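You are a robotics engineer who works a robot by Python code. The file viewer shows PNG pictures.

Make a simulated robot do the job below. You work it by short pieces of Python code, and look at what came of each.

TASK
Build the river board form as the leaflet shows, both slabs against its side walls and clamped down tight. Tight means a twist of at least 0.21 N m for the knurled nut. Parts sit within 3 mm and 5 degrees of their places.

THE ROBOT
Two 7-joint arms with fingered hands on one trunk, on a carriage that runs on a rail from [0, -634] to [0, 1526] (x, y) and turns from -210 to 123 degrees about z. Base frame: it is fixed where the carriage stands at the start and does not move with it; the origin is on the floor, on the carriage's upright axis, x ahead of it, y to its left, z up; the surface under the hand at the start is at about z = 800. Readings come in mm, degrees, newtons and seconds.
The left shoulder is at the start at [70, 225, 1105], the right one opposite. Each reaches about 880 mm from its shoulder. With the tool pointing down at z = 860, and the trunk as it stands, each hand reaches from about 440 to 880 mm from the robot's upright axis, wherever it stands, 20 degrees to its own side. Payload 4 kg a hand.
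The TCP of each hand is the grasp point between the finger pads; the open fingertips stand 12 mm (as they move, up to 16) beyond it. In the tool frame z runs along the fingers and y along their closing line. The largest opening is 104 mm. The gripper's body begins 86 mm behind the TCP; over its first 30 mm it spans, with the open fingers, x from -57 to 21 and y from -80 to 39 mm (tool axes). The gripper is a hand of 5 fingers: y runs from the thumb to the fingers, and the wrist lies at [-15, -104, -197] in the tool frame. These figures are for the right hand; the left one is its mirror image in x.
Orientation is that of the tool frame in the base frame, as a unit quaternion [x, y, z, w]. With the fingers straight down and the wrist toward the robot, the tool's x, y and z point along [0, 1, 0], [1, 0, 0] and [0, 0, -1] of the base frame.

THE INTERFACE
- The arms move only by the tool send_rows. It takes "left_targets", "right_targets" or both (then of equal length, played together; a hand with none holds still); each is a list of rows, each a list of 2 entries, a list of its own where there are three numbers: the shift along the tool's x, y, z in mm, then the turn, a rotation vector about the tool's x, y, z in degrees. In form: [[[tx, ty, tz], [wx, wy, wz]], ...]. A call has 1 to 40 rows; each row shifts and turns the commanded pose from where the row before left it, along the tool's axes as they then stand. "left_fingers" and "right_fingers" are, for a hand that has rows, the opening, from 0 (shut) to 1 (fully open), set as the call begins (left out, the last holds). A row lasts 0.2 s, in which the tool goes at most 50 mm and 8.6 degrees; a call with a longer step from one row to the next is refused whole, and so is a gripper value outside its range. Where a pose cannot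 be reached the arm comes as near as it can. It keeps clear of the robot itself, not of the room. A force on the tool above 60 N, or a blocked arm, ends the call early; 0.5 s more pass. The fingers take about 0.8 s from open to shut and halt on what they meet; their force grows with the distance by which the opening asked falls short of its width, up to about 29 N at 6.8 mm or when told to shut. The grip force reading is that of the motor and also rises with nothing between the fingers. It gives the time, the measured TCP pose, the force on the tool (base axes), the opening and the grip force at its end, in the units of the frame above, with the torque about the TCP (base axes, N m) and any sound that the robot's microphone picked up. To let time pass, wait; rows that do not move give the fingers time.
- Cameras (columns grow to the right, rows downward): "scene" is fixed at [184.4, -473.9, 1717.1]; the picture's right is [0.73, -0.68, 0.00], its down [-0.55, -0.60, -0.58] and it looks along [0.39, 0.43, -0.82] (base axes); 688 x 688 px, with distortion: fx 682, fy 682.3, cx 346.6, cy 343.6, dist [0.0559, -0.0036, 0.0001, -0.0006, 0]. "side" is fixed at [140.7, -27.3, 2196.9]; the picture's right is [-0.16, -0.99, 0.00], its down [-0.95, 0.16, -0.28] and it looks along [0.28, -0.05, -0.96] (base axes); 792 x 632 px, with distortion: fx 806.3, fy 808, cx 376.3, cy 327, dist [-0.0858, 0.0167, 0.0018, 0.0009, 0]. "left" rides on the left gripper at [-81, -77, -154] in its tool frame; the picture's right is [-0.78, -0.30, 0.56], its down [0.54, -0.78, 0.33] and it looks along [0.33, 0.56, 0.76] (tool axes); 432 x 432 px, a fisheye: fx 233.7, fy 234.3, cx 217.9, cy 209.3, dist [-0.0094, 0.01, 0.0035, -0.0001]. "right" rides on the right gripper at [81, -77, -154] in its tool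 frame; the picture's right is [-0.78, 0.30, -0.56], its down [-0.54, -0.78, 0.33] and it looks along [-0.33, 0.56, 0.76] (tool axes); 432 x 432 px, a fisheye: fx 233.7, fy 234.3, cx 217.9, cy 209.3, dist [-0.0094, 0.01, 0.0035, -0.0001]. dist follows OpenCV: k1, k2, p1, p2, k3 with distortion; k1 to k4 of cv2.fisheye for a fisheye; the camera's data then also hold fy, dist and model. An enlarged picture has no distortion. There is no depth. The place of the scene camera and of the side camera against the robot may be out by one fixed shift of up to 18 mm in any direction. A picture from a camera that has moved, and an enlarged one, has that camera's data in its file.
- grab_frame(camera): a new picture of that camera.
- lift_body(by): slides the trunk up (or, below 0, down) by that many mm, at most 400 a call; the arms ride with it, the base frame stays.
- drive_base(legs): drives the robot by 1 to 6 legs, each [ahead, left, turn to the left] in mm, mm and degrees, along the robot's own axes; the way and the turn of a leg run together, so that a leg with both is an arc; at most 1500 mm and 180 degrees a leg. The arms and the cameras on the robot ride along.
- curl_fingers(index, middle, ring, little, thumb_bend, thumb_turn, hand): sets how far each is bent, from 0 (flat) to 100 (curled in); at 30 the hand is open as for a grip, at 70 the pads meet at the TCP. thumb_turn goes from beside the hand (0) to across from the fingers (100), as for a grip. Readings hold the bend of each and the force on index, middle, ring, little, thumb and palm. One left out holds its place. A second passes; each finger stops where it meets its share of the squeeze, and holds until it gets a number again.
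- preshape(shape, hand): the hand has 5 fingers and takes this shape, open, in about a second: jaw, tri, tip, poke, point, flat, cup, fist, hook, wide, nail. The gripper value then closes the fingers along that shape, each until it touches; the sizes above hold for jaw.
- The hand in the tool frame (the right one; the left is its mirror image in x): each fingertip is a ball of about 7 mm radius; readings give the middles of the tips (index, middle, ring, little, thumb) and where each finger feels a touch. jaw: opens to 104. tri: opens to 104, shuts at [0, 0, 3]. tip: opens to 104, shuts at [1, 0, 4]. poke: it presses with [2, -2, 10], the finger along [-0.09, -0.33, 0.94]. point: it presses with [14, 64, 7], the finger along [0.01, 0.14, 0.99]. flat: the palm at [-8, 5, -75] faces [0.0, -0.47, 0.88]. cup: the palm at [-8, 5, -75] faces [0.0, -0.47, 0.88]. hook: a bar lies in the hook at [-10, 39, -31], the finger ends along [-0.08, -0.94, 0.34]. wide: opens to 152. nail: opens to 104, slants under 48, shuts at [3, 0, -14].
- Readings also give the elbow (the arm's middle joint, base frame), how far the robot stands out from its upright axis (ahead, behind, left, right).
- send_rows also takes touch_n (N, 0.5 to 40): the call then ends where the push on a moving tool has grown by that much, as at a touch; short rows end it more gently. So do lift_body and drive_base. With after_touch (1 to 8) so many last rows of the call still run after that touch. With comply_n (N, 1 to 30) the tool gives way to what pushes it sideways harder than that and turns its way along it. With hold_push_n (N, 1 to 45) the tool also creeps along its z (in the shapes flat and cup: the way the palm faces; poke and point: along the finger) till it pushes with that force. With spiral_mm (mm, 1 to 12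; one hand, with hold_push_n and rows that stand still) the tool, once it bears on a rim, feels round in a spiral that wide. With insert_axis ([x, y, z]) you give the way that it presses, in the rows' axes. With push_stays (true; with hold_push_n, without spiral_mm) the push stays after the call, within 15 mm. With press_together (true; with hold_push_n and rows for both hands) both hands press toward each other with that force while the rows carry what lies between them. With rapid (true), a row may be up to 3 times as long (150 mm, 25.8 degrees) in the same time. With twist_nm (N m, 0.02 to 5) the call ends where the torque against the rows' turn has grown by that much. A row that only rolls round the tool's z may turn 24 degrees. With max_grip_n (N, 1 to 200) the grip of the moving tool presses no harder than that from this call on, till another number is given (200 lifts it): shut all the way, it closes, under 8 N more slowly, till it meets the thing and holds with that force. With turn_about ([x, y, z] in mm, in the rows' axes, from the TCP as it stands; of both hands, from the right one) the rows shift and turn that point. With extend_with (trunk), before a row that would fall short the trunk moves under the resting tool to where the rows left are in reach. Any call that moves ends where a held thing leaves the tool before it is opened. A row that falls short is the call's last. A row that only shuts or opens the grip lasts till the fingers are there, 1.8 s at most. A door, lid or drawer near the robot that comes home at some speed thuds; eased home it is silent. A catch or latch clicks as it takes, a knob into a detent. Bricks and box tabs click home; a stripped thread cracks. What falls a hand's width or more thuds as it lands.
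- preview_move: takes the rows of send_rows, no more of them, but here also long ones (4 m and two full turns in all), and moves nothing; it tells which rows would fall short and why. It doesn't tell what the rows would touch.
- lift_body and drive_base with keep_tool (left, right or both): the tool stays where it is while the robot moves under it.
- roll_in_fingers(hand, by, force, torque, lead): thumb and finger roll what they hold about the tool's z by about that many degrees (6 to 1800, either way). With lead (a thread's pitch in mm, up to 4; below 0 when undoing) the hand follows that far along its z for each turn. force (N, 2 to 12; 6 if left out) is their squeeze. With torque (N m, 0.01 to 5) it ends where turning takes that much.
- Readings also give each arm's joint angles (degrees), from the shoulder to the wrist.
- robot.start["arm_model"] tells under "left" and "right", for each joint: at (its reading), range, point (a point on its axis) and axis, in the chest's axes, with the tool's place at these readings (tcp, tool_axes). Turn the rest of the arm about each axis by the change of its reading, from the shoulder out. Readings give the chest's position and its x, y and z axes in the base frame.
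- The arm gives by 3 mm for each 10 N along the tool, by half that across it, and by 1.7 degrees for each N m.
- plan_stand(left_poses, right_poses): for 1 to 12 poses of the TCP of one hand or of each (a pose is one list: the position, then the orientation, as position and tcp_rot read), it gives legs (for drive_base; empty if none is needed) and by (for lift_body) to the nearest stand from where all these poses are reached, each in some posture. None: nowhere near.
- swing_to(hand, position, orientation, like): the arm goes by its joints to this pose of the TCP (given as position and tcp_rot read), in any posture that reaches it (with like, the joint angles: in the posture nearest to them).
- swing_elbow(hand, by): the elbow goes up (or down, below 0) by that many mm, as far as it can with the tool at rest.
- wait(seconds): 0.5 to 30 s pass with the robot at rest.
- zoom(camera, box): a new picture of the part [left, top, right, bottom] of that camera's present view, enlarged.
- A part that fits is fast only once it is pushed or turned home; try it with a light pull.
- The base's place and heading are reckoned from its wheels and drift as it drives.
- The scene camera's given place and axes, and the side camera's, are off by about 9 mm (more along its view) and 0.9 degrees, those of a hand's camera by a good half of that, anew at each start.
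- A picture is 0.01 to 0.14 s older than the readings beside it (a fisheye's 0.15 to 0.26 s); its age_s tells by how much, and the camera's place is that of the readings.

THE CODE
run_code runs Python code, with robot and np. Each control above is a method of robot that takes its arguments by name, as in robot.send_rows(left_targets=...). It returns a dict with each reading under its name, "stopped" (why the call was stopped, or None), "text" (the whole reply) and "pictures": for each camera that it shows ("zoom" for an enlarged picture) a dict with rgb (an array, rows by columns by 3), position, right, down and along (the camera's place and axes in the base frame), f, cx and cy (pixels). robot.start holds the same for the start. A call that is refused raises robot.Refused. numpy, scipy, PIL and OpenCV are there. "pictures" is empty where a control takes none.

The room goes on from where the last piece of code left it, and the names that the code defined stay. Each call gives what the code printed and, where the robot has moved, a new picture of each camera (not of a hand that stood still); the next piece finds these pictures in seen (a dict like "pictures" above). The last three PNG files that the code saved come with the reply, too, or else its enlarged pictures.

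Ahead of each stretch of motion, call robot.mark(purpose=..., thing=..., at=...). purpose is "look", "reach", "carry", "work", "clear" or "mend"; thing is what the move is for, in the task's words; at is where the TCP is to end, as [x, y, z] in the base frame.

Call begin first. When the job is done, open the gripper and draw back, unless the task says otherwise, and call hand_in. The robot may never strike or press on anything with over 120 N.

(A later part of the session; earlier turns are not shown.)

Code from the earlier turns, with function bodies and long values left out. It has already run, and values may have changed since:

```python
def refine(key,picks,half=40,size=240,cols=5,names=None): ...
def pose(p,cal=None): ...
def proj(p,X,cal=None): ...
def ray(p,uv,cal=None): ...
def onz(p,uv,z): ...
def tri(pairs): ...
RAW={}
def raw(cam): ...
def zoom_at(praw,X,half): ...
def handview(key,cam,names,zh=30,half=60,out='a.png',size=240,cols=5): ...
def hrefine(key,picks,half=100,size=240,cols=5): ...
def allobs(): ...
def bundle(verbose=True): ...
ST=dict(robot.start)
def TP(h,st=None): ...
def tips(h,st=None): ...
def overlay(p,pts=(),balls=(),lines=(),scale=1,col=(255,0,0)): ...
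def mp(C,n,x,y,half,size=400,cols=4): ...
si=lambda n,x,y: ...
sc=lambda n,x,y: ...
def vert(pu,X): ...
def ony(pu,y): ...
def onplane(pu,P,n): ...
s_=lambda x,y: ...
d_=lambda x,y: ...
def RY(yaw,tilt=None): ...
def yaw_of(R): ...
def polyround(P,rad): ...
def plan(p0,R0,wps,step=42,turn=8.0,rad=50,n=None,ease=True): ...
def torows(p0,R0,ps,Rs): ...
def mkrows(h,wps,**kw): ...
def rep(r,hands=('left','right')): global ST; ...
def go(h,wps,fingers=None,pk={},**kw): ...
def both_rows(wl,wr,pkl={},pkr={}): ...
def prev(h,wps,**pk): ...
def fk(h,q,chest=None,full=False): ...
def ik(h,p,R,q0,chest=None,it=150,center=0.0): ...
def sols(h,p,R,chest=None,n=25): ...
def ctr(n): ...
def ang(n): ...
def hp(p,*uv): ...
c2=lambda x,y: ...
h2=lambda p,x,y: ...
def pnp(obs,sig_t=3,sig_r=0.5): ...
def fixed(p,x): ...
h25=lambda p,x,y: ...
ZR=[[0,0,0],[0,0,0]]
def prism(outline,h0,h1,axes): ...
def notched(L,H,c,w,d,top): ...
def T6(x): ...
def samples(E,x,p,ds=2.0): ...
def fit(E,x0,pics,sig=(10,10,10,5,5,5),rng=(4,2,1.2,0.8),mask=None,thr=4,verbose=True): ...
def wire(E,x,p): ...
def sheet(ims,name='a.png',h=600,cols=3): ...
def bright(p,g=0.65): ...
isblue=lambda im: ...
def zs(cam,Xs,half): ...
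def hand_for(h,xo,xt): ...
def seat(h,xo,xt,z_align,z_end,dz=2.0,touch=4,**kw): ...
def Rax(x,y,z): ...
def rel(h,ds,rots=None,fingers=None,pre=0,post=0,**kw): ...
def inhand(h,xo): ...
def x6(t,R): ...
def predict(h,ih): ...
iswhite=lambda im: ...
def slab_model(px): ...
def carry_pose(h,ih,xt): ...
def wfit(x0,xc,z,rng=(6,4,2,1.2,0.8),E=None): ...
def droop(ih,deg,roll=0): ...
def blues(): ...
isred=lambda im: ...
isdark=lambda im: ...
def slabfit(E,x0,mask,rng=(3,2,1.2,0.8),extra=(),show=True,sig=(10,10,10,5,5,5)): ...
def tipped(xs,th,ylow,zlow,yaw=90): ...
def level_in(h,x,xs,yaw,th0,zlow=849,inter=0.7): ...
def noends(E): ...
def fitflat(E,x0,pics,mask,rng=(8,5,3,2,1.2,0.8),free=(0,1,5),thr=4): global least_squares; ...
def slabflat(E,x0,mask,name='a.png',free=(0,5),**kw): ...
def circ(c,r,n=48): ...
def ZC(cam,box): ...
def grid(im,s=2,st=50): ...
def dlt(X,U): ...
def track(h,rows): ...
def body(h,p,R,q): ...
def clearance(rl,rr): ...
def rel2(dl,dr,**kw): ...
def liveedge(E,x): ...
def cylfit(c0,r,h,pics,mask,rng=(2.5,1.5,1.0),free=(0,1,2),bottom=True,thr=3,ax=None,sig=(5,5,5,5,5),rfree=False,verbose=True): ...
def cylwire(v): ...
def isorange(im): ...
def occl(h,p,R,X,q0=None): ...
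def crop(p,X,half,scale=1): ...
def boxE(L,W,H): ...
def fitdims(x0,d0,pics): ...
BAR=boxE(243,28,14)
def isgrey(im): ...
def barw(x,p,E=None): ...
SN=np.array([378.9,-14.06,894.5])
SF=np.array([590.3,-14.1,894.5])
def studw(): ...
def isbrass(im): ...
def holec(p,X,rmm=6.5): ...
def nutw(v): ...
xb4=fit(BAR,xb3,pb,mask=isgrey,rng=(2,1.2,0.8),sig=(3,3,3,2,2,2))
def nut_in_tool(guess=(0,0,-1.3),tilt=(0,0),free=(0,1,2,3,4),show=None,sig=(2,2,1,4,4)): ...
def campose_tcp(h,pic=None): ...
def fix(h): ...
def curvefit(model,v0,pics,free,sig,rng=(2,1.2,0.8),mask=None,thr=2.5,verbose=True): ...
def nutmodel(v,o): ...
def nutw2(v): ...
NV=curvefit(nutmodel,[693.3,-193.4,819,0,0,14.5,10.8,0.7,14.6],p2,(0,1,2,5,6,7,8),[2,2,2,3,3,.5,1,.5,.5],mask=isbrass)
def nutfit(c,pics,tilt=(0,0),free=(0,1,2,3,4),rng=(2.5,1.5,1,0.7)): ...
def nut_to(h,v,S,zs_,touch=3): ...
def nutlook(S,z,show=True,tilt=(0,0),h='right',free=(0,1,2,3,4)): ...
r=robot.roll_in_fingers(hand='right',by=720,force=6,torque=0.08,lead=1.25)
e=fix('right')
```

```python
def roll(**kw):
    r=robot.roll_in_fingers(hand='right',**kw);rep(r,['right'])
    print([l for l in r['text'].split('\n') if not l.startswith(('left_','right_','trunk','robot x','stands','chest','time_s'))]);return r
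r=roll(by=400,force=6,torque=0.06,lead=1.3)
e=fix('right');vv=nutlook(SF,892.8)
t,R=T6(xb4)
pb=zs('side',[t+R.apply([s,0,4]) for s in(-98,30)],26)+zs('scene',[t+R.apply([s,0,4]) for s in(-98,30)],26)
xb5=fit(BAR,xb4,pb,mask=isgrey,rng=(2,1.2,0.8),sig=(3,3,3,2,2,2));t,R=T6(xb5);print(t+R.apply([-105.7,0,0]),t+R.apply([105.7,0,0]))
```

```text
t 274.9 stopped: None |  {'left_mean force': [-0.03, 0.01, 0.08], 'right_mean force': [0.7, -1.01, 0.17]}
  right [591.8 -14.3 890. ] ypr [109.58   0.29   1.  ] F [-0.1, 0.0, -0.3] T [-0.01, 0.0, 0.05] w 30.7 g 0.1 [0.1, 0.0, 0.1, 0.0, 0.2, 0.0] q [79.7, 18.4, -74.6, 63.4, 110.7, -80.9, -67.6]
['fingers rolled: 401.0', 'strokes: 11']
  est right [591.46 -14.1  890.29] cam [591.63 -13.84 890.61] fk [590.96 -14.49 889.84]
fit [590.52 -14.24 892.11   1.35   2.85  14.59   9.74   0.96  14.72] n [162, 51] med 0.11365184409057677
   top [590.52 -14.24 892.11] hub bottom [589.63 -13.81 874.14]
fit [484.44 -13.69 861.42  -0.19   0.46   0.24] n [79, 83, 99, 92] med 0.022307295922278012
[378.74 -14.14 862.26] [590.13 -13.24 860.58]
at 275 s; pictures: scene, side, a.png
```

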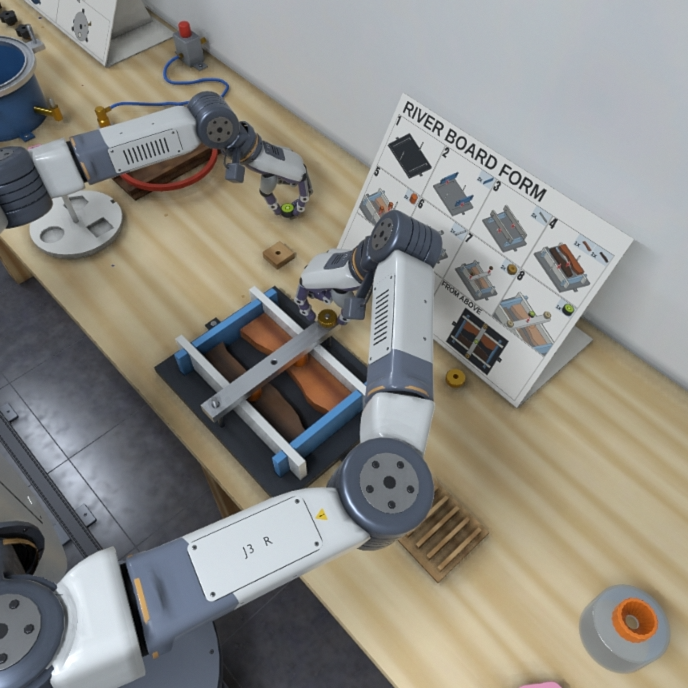

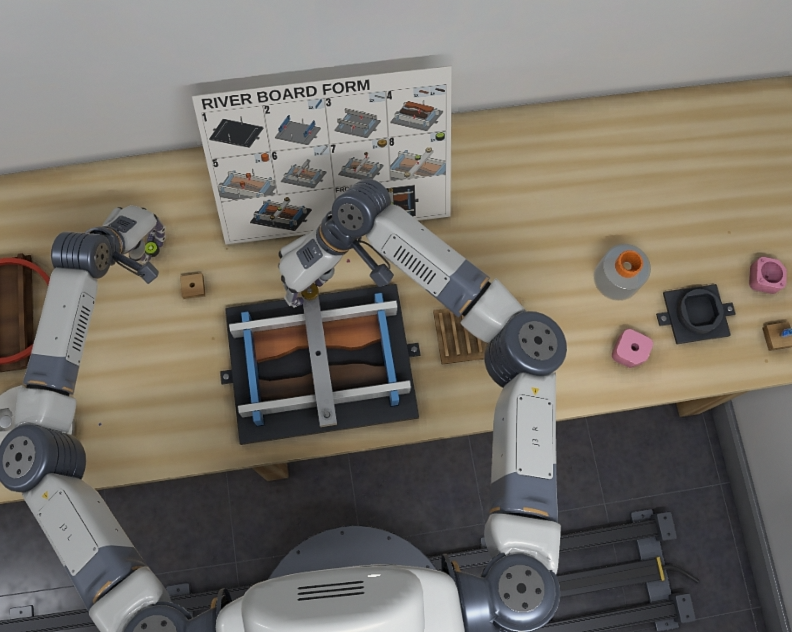

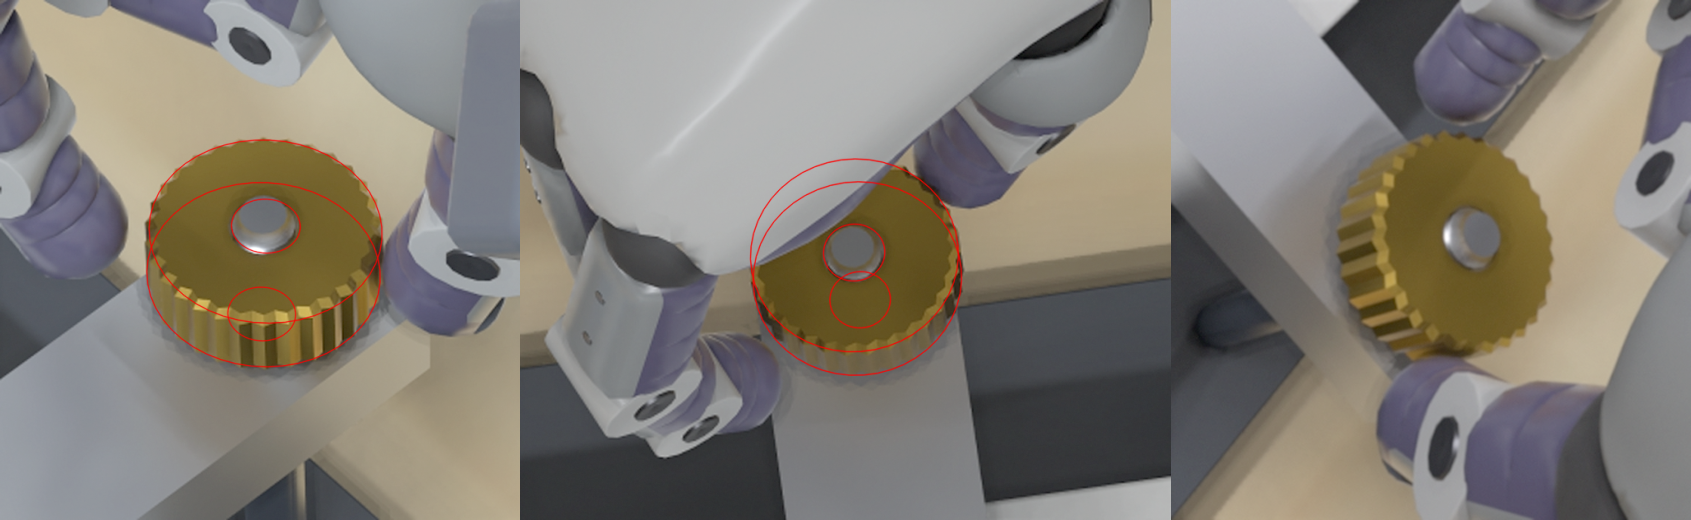

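```python
r=roll(by=-75,force=6,lead=-1.5)
def barfit(x0,S=(-98,30),show=None):
    t,R=T6(x0)
    pb=zs('side',[t+R.apply([s,0,4]) for s in S],26)+zs('scene',[t+R.apply([s,0,4]) for s in S],26)
    x=fit(BAR,x0,pb,mask=isgrey,rng=(2,1.2,0.8),sig=(3,3,3,2,2,2));t,R=T6(x);print('   bar bottom at studs',t+R.apply([-105.7,0,0]),t+R.apply([105.7,0,0]))
    if show: sheet([overlay(bright(p),lines=barw(x,p)) for p in pb],cols=len(S),h=460,name=show)
    return x
xb5=barfit(xb4);print(r['right_fingertips'])
e=fix('right');vv=nutlook(SF,892.6)
```

```text
t 288.8 stopped: None |  {'left_mean force': [-0.01, 0.02, 0.09], 'right_mean force': [-0.02, -0.16, -0.09]}
  right [591.8 -15.2 890.4] ypr [123.83   0.1    1.52] F [-0.4, -0.3, 0.2] T [-0.04, -0.02, 0.0] w 27.2 g 0.0 [0.0, 0.1, 0.0, 0.0, 0.0, 0.1] q [76.4, 11.4, -64.0, 53.8, 103.6, -95.3, -81.7]
['fingers rolled: -75.0', 'strokes: 2']
fit [484.47 -13.82 860.67  -0.2   -0.12   0.08] n [78, 83, 99, 92] med 0.022361697384189163
   bar bottom at studs [378.77 -13.96 860.46] [590.17 -13.68 860.89]
[[0.4, 22.9, 3.5], [-8.0, -3.3, -48.4], [-24.8, -7.3, -56.4], [-36.7, -8.7, -61.8], [0.2, -23.8, 3.6]]
  est right [591.68 -14.42 890.49] cam [591.65 -14.08 890.61] fk [591.68 -14.63 890.3 ]
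fit [590.48 -14.25 892.58   0.17   2.73  14.59   9.74   0.96  14.72] n [162, 34] med 0.11018237672210304
   top [590.48 -14.25 892.58] hub bottom [589.62 -14.2  874.6 ]
at 289 s; pictures: scene, right, side, a.png
```

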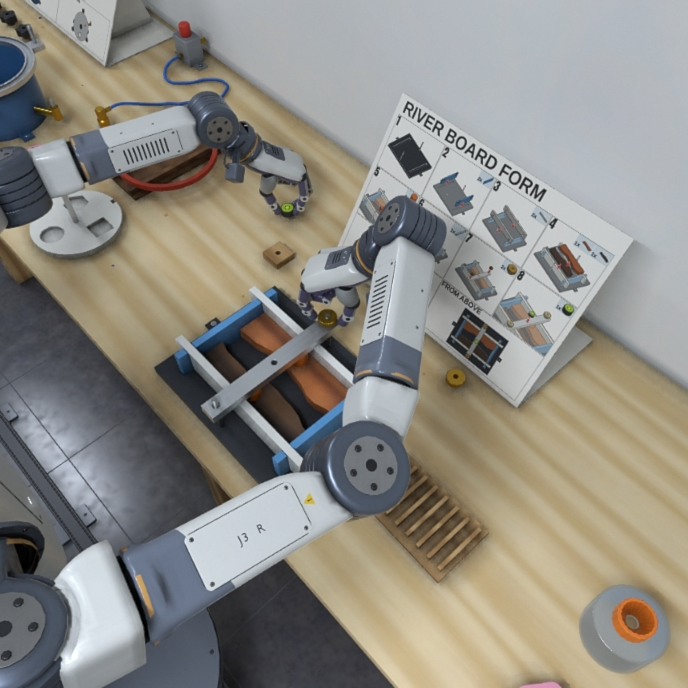

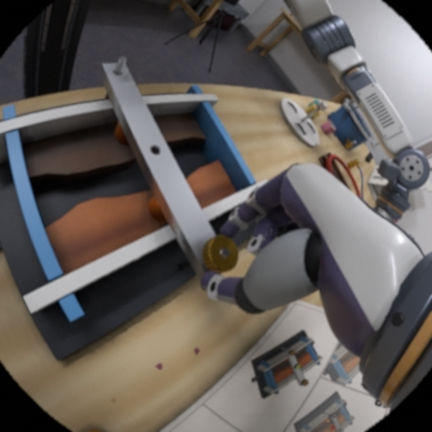

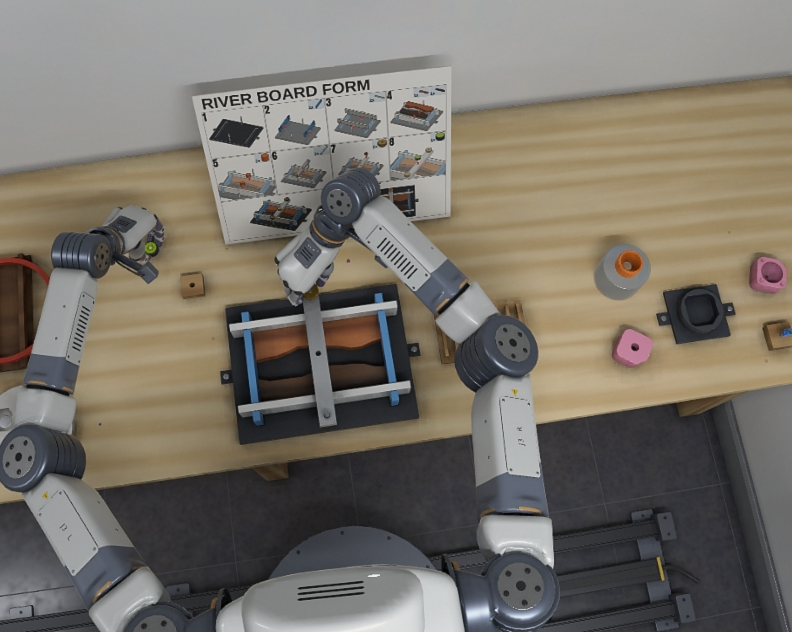

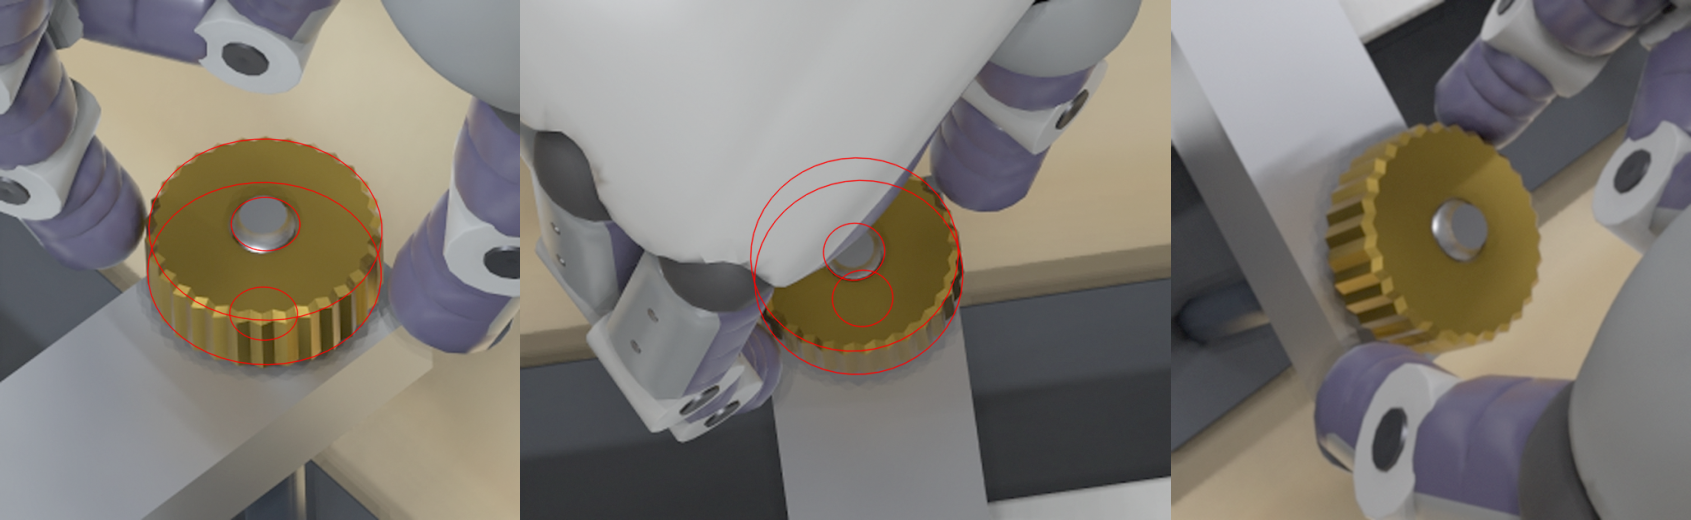

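```python
a=dict(seen['scene'],cam='scene');b=dict(seen['side'],cam='side');print(tri([(a,(517,406)),(b,(451,217))]),tri([(a,(633,238)),(b,(452,68))]))
p0,R0=TP('right');R80=RY(80);g2=np.array([693.24,-193.42,817.4])-R80.apply([0.3,0,0])
robot.mark(purpose='reach',thing='second knurled nut',at=g2.tolist())
wps=[(p0+[0,0,36],R0),([g2[0]-14,g2[1]+6,895],R80),(g2+[0,0,20],R80)]
rows=[ZR]+mkrows('right',wps,rad=22,step=38)
for p,R in track('right',rows):print(p.round(),yaw_of(R)[0].round(),end=' | ')
r=rep(robot.send_rows(right_targets=rows,right_fingers=0.40),['right']);e=fix('right')
X=[693.24,-193.42,814];ph=zs('right',[X],40)
nh=nutfit([693.24,-193.42,819.1],ph,free=(0,1));print('hand camera puts the nut off by',nh[:2]-X[:2])
sheet([overlay(bright(p),lines=nutw2(NV),balls=[(t,7) for t in tips('right')[[0,4]]]) for p in zs('scene',[X],30)+zs('side',[X],30)+ph],cols=3,h=480)
```

```text
(array([ 722.12, -289.59,  815.11]), [np.float64(1.2837703383152022), np.float64(1.283770338314807)]) (array([ 868.74, -291.24, 1071.89]), [np.float64(0.527537639092027), np.float64(0.5275376390920411)])
[592. -14. 890.] 124.0 | [592. -14. 901.] 124.0 | [595. -22. 922.] 124.0 | [605. -41. 922.] 117.0 | [619. -69. 917.] 110.0 | [634. -97. 911.] 103.0 | [ 648. -126.  906.] 96.0 | [ 663. -154.  901.] 88.0 | [ 675. -178.  895.] 81.0 | [ 686. -190.  870.] 80.0 | [ 691. -192.  847.] 80.0 | [ 694. -193.  837.] 80.0 | t 291.9 stopped: None |  {}
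  right [ 691.5 -193.4  837.7] ypr [79.9   0.33  0.14] F [0.0, 0.0, 0.6] T [0.04, -0.01, 0.0] w 40.3 g 0.1 [0.1, 0.0, 0.1, 0.0, 0.0, 0.0] q [72.1, 24.9, -58.8, 43.3, 96.4, -79.4, -69.0]
  est right [ 692.13 -192.3   837.79] cam [ 692.15 -192.41  838.02] fk [ 692.39 -191.55  837.42]
fit [ 690.92 -195.28  819.1     0.      0.     14.59    9.74    0.96   14.72] n [169] med 0.21710222656206787
   top [ 690.92 -195.28  819.1 ] hub bottom [ 690.92 -195.28  801.1 ]
hand camera puts the nut off by [-2.32 -1.86]
at 292 s; pictures: scene, right, side, a.png
```

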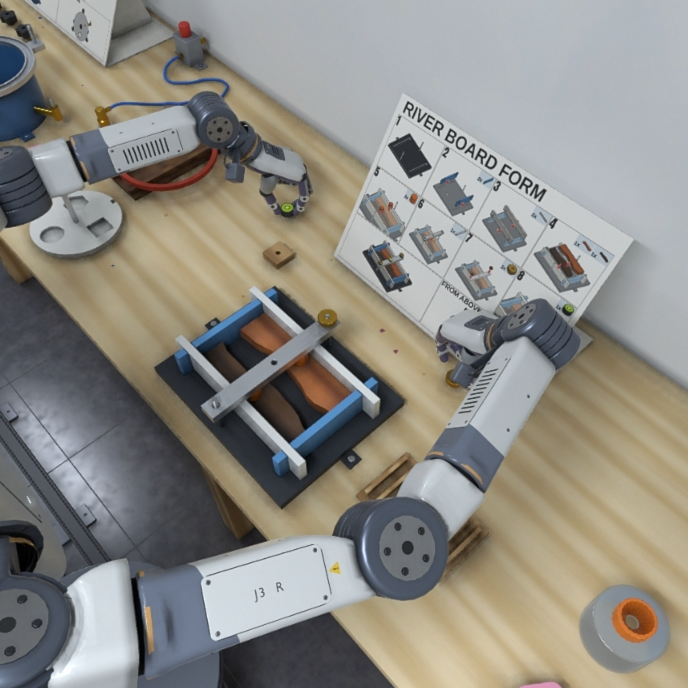

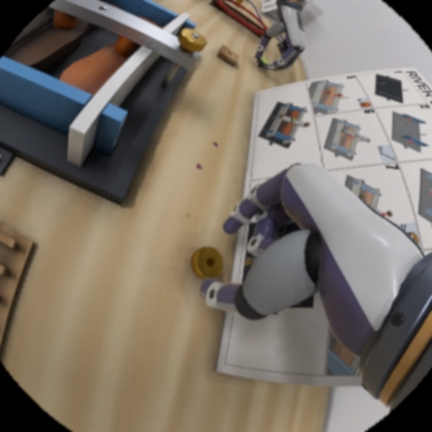

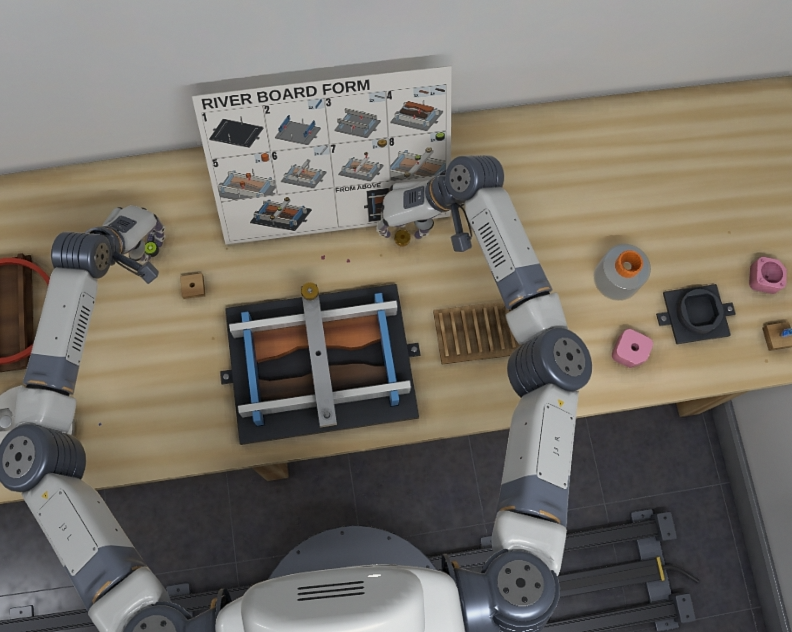

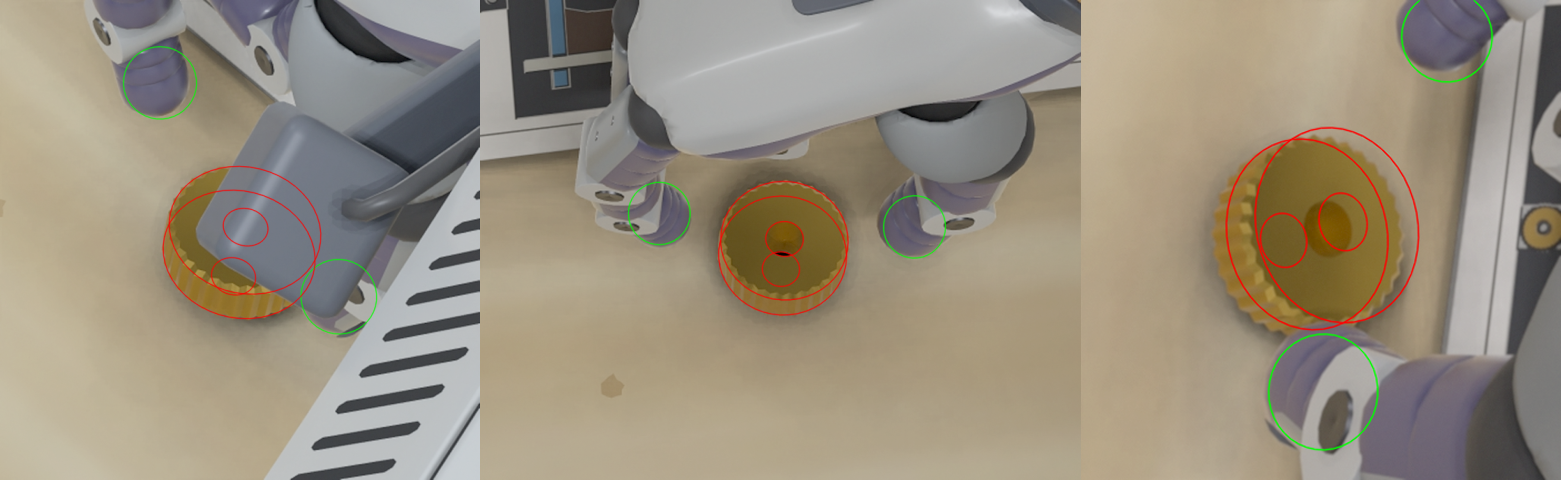

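```python
r=rel('right',[[0.6,-0.8,-7],[0.8,-1.1,-14],[0.8,-1.1,-20.4]],touch_n=3);e=fix('right')
ph=zs('right',[X],40)
nh=nutfit([693.24,-193.42,819.1],ph,free=(0,1));print('hand camera puts the nut off by',nh[:2]-X[:2])
sheet([overlay(bright(p),lines=nutw2(NV),balls=[(t,7) for t in tips('right')[[0,4]]]) for p in zs('scene',[X],24)+zs('side',[X],24)+ph],cols=3,h=520)
```

```text
t 293.3 stopped: None |  {}
  right [ 693.2 -194.   819.1] ypr [79.67  0.22  0.13] F [-0.3, -0.6, -0.3] T [0.03, -0.01, 0.03] w 40.3 g 0.0 [0.0, 0.0, 0.0, 0.0, 0.0, 0.0] q [71.1, 23.7, -58.5, 40.3, 96.0, -78.4, -71.6]
  est right [ 693.93 -193.85  818.69] cam [ 693.3  -193.9   818.39] fk [ 695.44 -193.69  819.04]
fit [ 690.89 -193.61  819.1     0.      0.     14.59    9.74    0.96   14.72] n [176] med 0.10685060618861753
   top [ 690.89 -193.61  819.1 ] hub bottom [ 690.89 -193.61  801.1 ]
hand camera puts the nut off by [-2.35 -0.19]
at 293 s; pictures: scene, right, side, a.png
```

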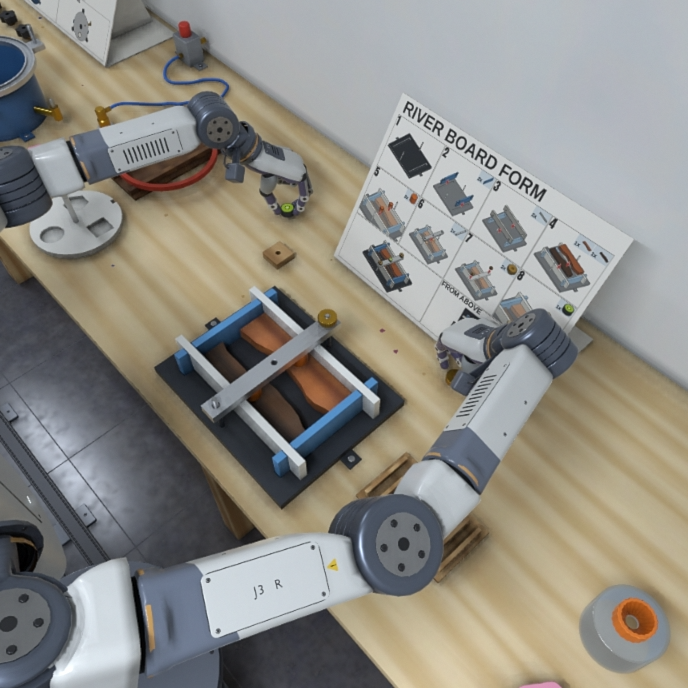

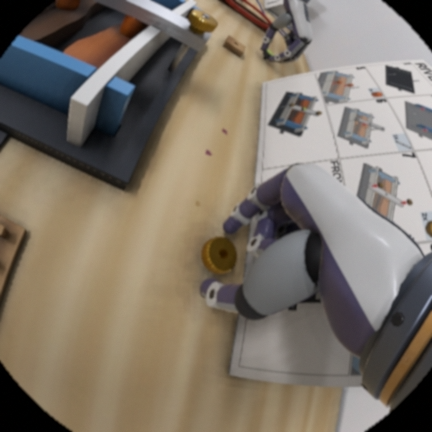

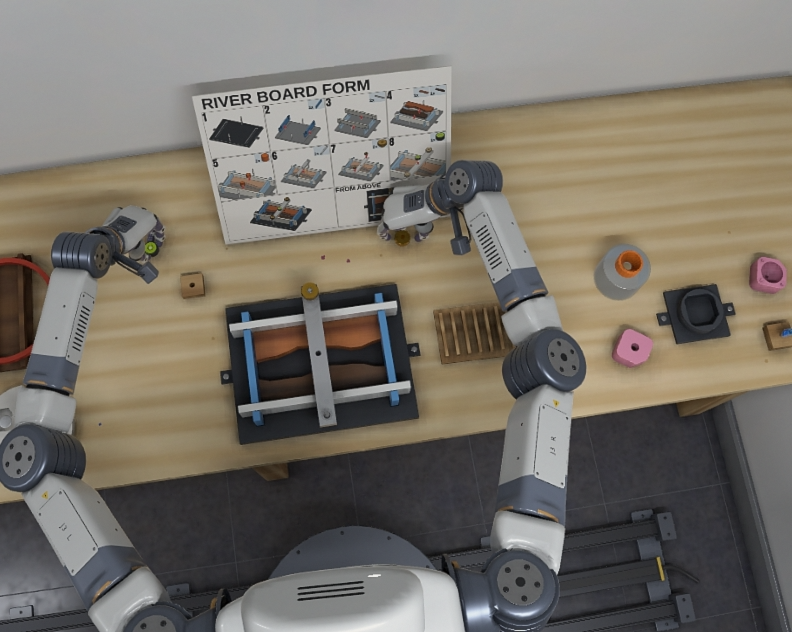

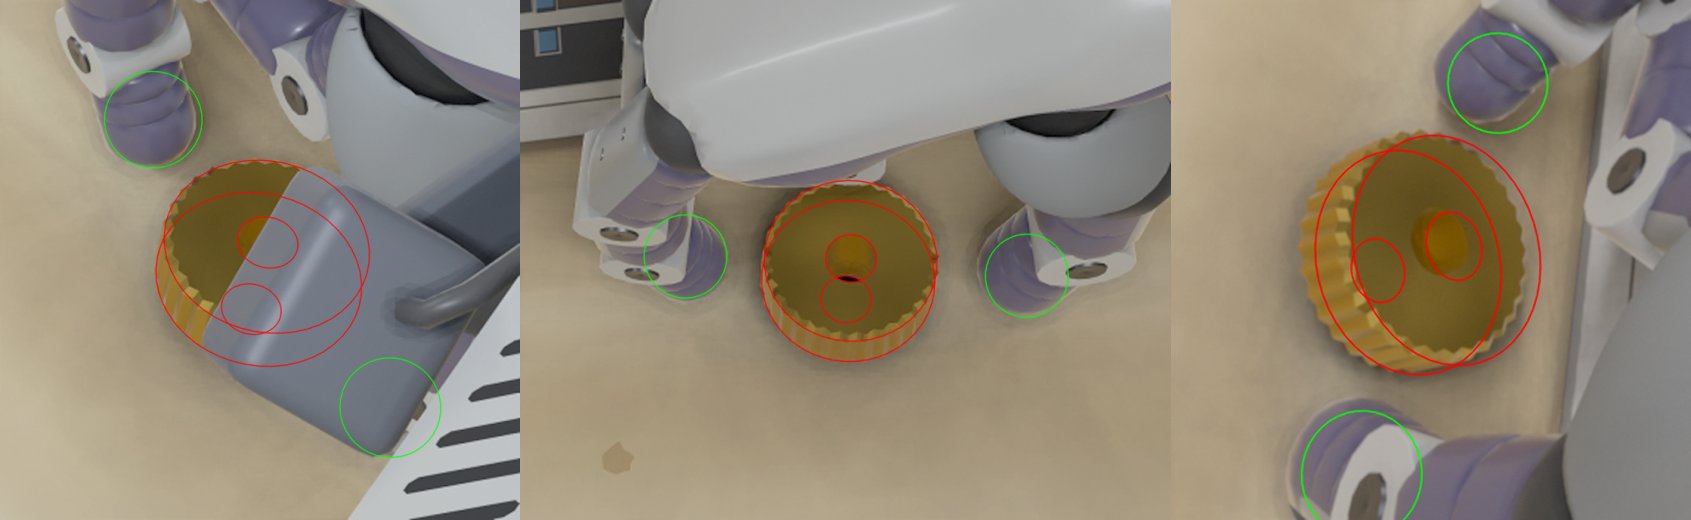

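```python
r=rel('right',[[-0.7,0.2,-0.8]],post=4,fingers=0,max_grip_n=12);e=fix('right');print(r['right_fingertips'],r.get('right_touch'))
v=nutfit([693.24,-193.0,819.1],zs('side',[X],20),free=(0,1))
p0,R0=TP('right');itn=R0.inv().apply(v[:3]-p0);print(itn)
if 22<r['right_width']<29:
    Rn=RY(105);tg=np.r_[SN[:2],894.5+5+18]-Rn.apply(itn);print(tg)
    wps=[(p0+[-8,0,60],R0),([600,-150,935],RY(88)),([tg[0]+16,tg[1]-10,940],Rn),(tg,Rn)]
    rows=mkrows('right',wps,rad=30,step=38)
    print(robot.preview_move(right_targets=rows)['text']);print(occl('right',tg,Rn,[SN+[0,0,15]]))
    for p,R in track('right',rows):print(p.round(),end=' ')
```

```text
t 294.8 stopped: None |  {'left_mean force': [0.24, -0.01, 0.26], 'right_mean force': [0.02, 0.13, 0.2]}
  right [ 692.8 -196.1  816.4] ypr [79.9   0.23  0.02] F [-0.3, -0.4, -0.8] T [-0.02, 0.0, 0.02] w 23.7 g 11.9 [10.1, 0.0, 0.1, 0.0, 10.1, 0.1] q [70.8, 24.0, -58.5, 40.6, 96.0, -78.3, -71.6]
  est right [ 693.88 -195.39  817.16] cam [ 693.93 -195.04  817.65] fk [ 694.34 -195.67  816.62]
[[1.5, 17.2, 4.2], [-7.9, -2.8, -53.1], [-24.9, -7.3, -61.5], [-35.6, -7.1, -67.2], [0.2, -20.6, 2.5]] [[0.0, 12.7, 3.6], None, None, None, [1.4, -16.3, 2.8]]
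fit [ 692.12 -196.4   819.1     0.      0.     14.59    9.74    0.96   14.72] n [161] med 0.09119388240967734
   top [ 692.12 -196.4   819.1 ] hub bottom [ 692.12 -196.4   801.1 ]
[ 1.57 -1.31 -1.94]
[380.08 -12.39 915.56]
every row is in reach
right fingertips at the last pose, as now bent (base frame): [[374.0, 4.0, 910.0], [388.0, -13.0, 967.0], [405.0, -12.0, 975.0], [416.0, -9.0, 981.0], [385.0, -32.0, 911.0]]
(array([-27., -38.]), array([ 65.,  34., -62., 119.,  94., -78., -25.]), np.float64(0.0))
[ 692. -195.  828.] [ 689. -195.  853.] [ 673. -188.  884.] [ 646. -174.  904.] [ 618. -160.  922.] [ 589. -143.  934.] [ 558. -124.  936.] [ 527. -104.  937.] [496. -85. 938.] [466. -66. 938.] [435. -47. 939.] [404. -28. 937.] [386. -16. 924.] [380. -12. 916.]
at 295 s; pictures: scene, right, side, 822_zoom.png
```

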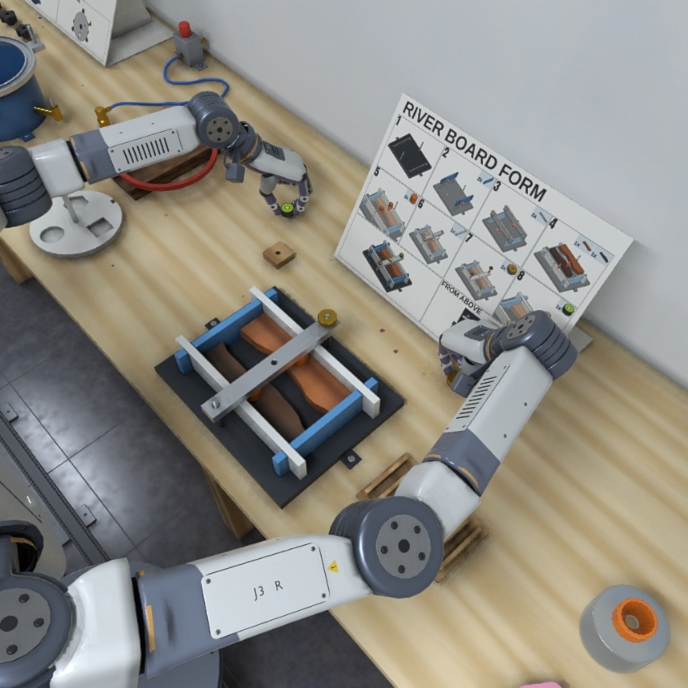

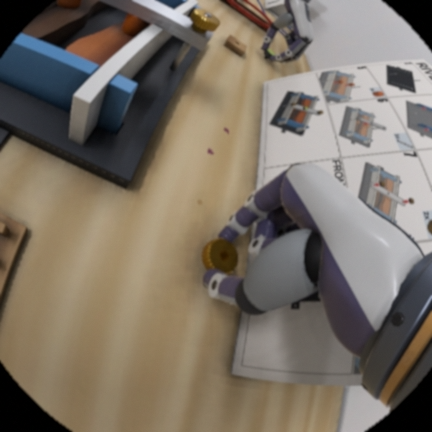

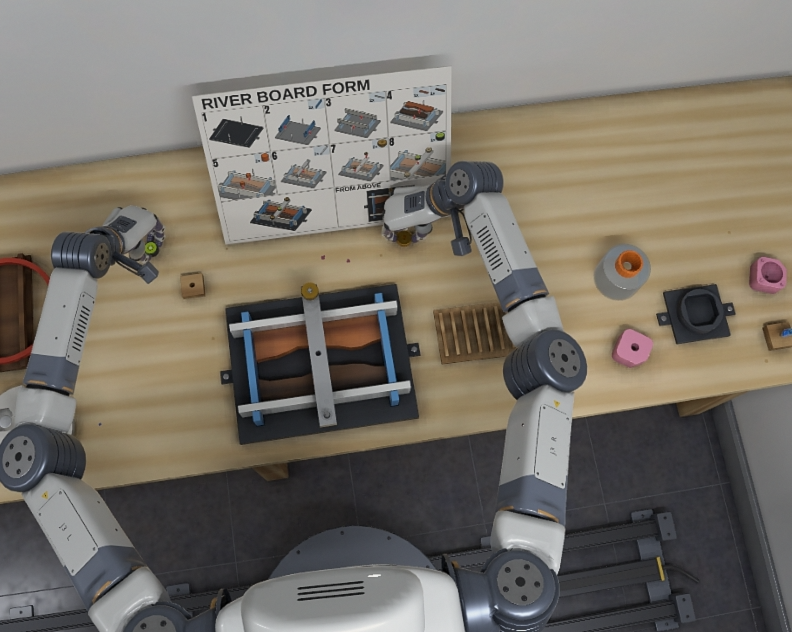

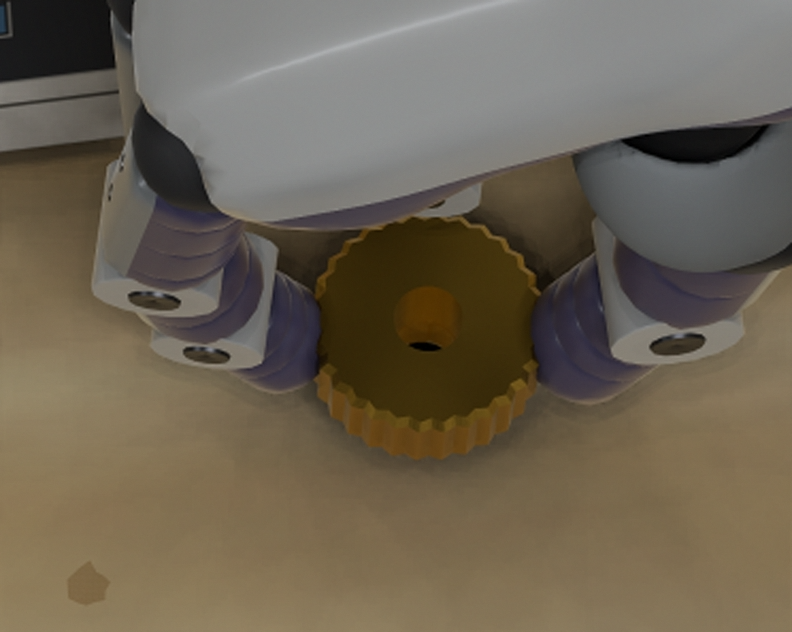

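```python
for yw in(75,90,105,120,135):
    R=RY(yw);q=np.array(ST['right_joint angles'],float)
    for p,Rr in track('right',mkrows('right',[(p0+[-8,0,60],R0),([600,-150,935],RY(88)),([tg[0]+16,tg[1]-10,940],R),(tg,R)],rad=30,step=38)): q,_=ik('right',p,Rr,q)
    B=body('right',tg,R,q);pts=fk('right',q,None,True)[2];B+=[(pts[1]*(1-a)+pts[3]*a,55) for a in np.linspace(0,1,6)]
    for cam in('scene','side'):
        o=pose(RAW[cam])[0];d=SN+[0,0,15]-o;d/=np.linalg.norm(d);cl=[np.linalg.norm(np.cross(c-o,d))-r_ for c,r_ in B]
        print(yw,cam,'cam,wrist,palm,heel',np.round(cl[:4]),'fore',round(min(cl[5:11])),'upper',round(min(cl[11:])),q.round() if cam=='side' else '')
```

```text
75 scene cam,wrist,palm,heel [ 44. -12.  15.   5.] fore -10 upper 162 
75 side cam,wrist,palm,heel [ 54.  52. -11.   9.] fore 55 upper 273 [ 67.  38. -65. 130.  75. -73.  12.]
90 scene cam,wrist,palm,heel [18. 14. 18. 16.] fore 16 upper 161 
90 side cam,wrist,palm,heel [ 59.  62. -10.  15.] fore 64 upper 272 [ 66.  36. -63. 125.  85. -74.  -8.]
105 scene cam,wrist,palm,heel [-10.  40.  21.  27.] fore 35 upper 157 
105 side cam,wrist,palm,heel [ 66.  71. -10.  21.] fore 73 upper 268 [ 66.  34. -62. 119.  94. -78. -25.]
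120 scene cam,wrist,palm,heel [-16.  64.  23.  38.] fore 48 upper 150 
120 side cam,wrist,palm,heel [ 74.  78. -11.  25.] fore 81 upper 260 [ 66.  30. -62. 113. 101. -84. -41.]
135 scene cam,wrist,palm,heel [12. 85. 25. 48.] fore 60 upper 141 
135 side cam,wrist,palm,heel [ 83.  84. -12.  28.] fore 87 upper 250 [ 67.  26. -62. 108. 106. -91. -54.]
at 295 s; pictures: none, as the robot has not moved
```

```python
Rn=RY(90);tg=np.r_[SN[:2],894.5+5+18]-Rn.apply(itn)
wps=[(p0+[-8,0,60],R0),([600,-150,935],RY(84)),([tg[0]+14,tg[1]-9,941],Rn),(tg,Rn)]
robot.mark(purpose='carry',thing='second knurled nut onto the near stud',at=[tg[0],tg[1],895.5])
r=go('right',wps,pk=dict(rad=24,step=38));e=fix('right')
p,R=TP('right');c=p+R.apply(itn);print(c)
pa=zs('scene',[c-[0,0,8]],20)+zs('side',[c-[0,0,8]],20);vv=nutfit(c,pa)
sheet([overlay(bright(p),lines=nutw2(vv)+studw()) for p in pa]+[bright(p)['rgb'] for p in zs('right',[c-[0,0,8]],42)],cols=3,h=520)
```

```text
t 298.3 stopped: None |  {}
  right [379.6 -11.2 914.9] ypr [89.89  0.   -0.11] F [-0.2, -0.3, -1.7] T [0.01, 0.01, 0.01] w 23.6 g 11.9 [10.0, 0.0, 0.0, 0.0, 10.1, 0.0] q [66.4, 35.6, -62.3, 124.5, 85.6, -74.8, -7.1]
  est right [379.73 -10.32 915.22] cam [379.65 -10.27 915.05] fk [379.94  -9.98 915.69]
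[378.16 -11.62 917.16]
fit [380.28 -11.77 916.5    3.67   1.11  14.59   9.74   0.96  14.72] n [57, 19] med 0.0995882574386531
   top [380.28 -11.77 916.5 ] hub bottom [379.93 -10.62 898.54]
at 298 s; pictures: scene, right, side, a.png
```

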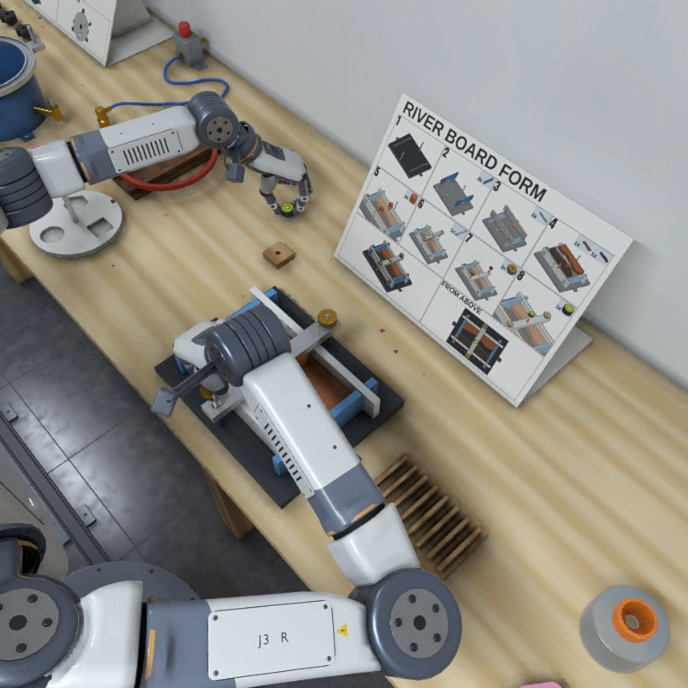

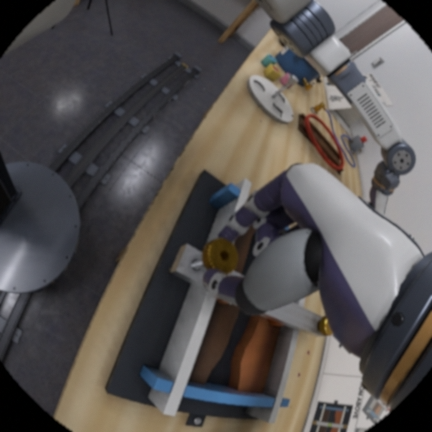

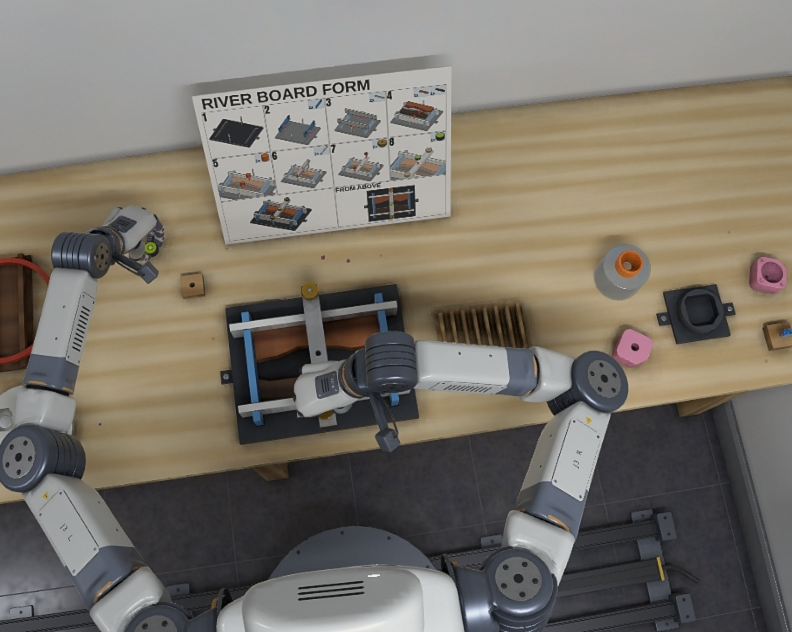

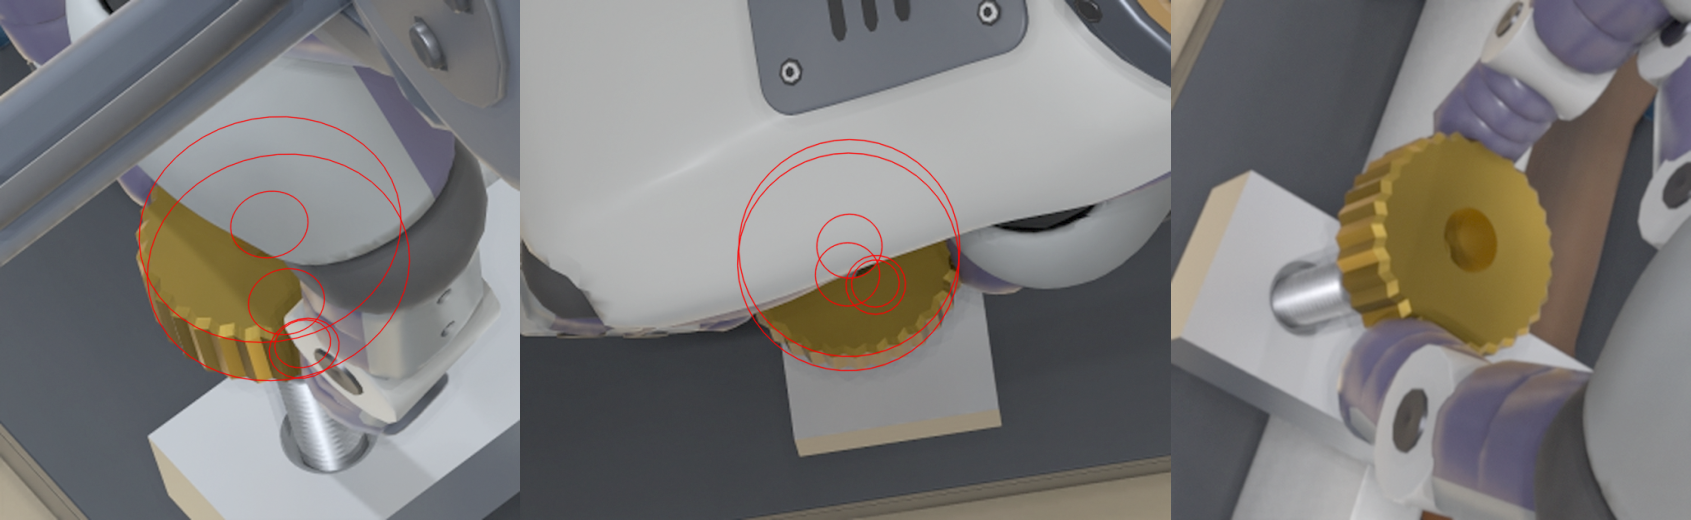

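```python
def tie(h,pics,xbar):
    x=fitflat(BAR,xbar,pics,isgrey,rng=(3,2,1.2,0.8),free=(0,1,2));d=xbar[:3]-x[:3];print('camera shift',d);return d
def shifted(p,d): return dict(p,position=(np.array(p['position'])+d).tolist())
ph=zs('right',[[385,-14,890]],48)
d=np.zeros(3)
x=fitflat(BAR,xb5,ph,isgrey,rng=(3,2,1.2,0.8),free=(0,1));d=xb5[:3]-x[:3];print(d)
ph1=[shifted(p,d) for p in ph]
vh=nutfit([379.5,-12,917],ph1)
vv=nutfit([379.5,-12,917],pa+ph1)
vv0=nutfit([379.5,-12,917],pa,free=(0,1,2))
sheet([overlay(bright(p),lines=nutw2(vv)+studw()) for p in pa]+[overlay(bright(p),lines=nutw2(vv)+barw(xb5,p)) for p in ph1],cols=3,h=560)
```

```text
fit [483.54 -13.44 860.67  -0.2   -0.12   0.08] n [73] med 0.0743103449342752
[ 0.93 -0.38  0.  ]
fit [380.09 -11.67 916.8   -1.33   0.77  14.59   9.74   0.96  14.72] n [153] med 0.0731029398643201
   top [380.09 -11.67 916.8 ] hub bottom [379.85 -12.09 898.81]
fit [380.26 -11.53 916.52  -1.22   0.68  14.59   9.74   0.96  14.72] n [57, 22, 154] med 0.08211481002268402
   top [380.26 -11.53 916.52] hub bottom [380.04 -11.91 898.53]
fit [380.24 -11.46 916.36   0.     0.    14.59   9.74   0.96  14.72] n [58, 22] med 0.10620818976346898
   top [380.24 -11.46 916.36] hub bottom [380.24 -11.46 898.36]
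at 298 s; pictures: a.png
```

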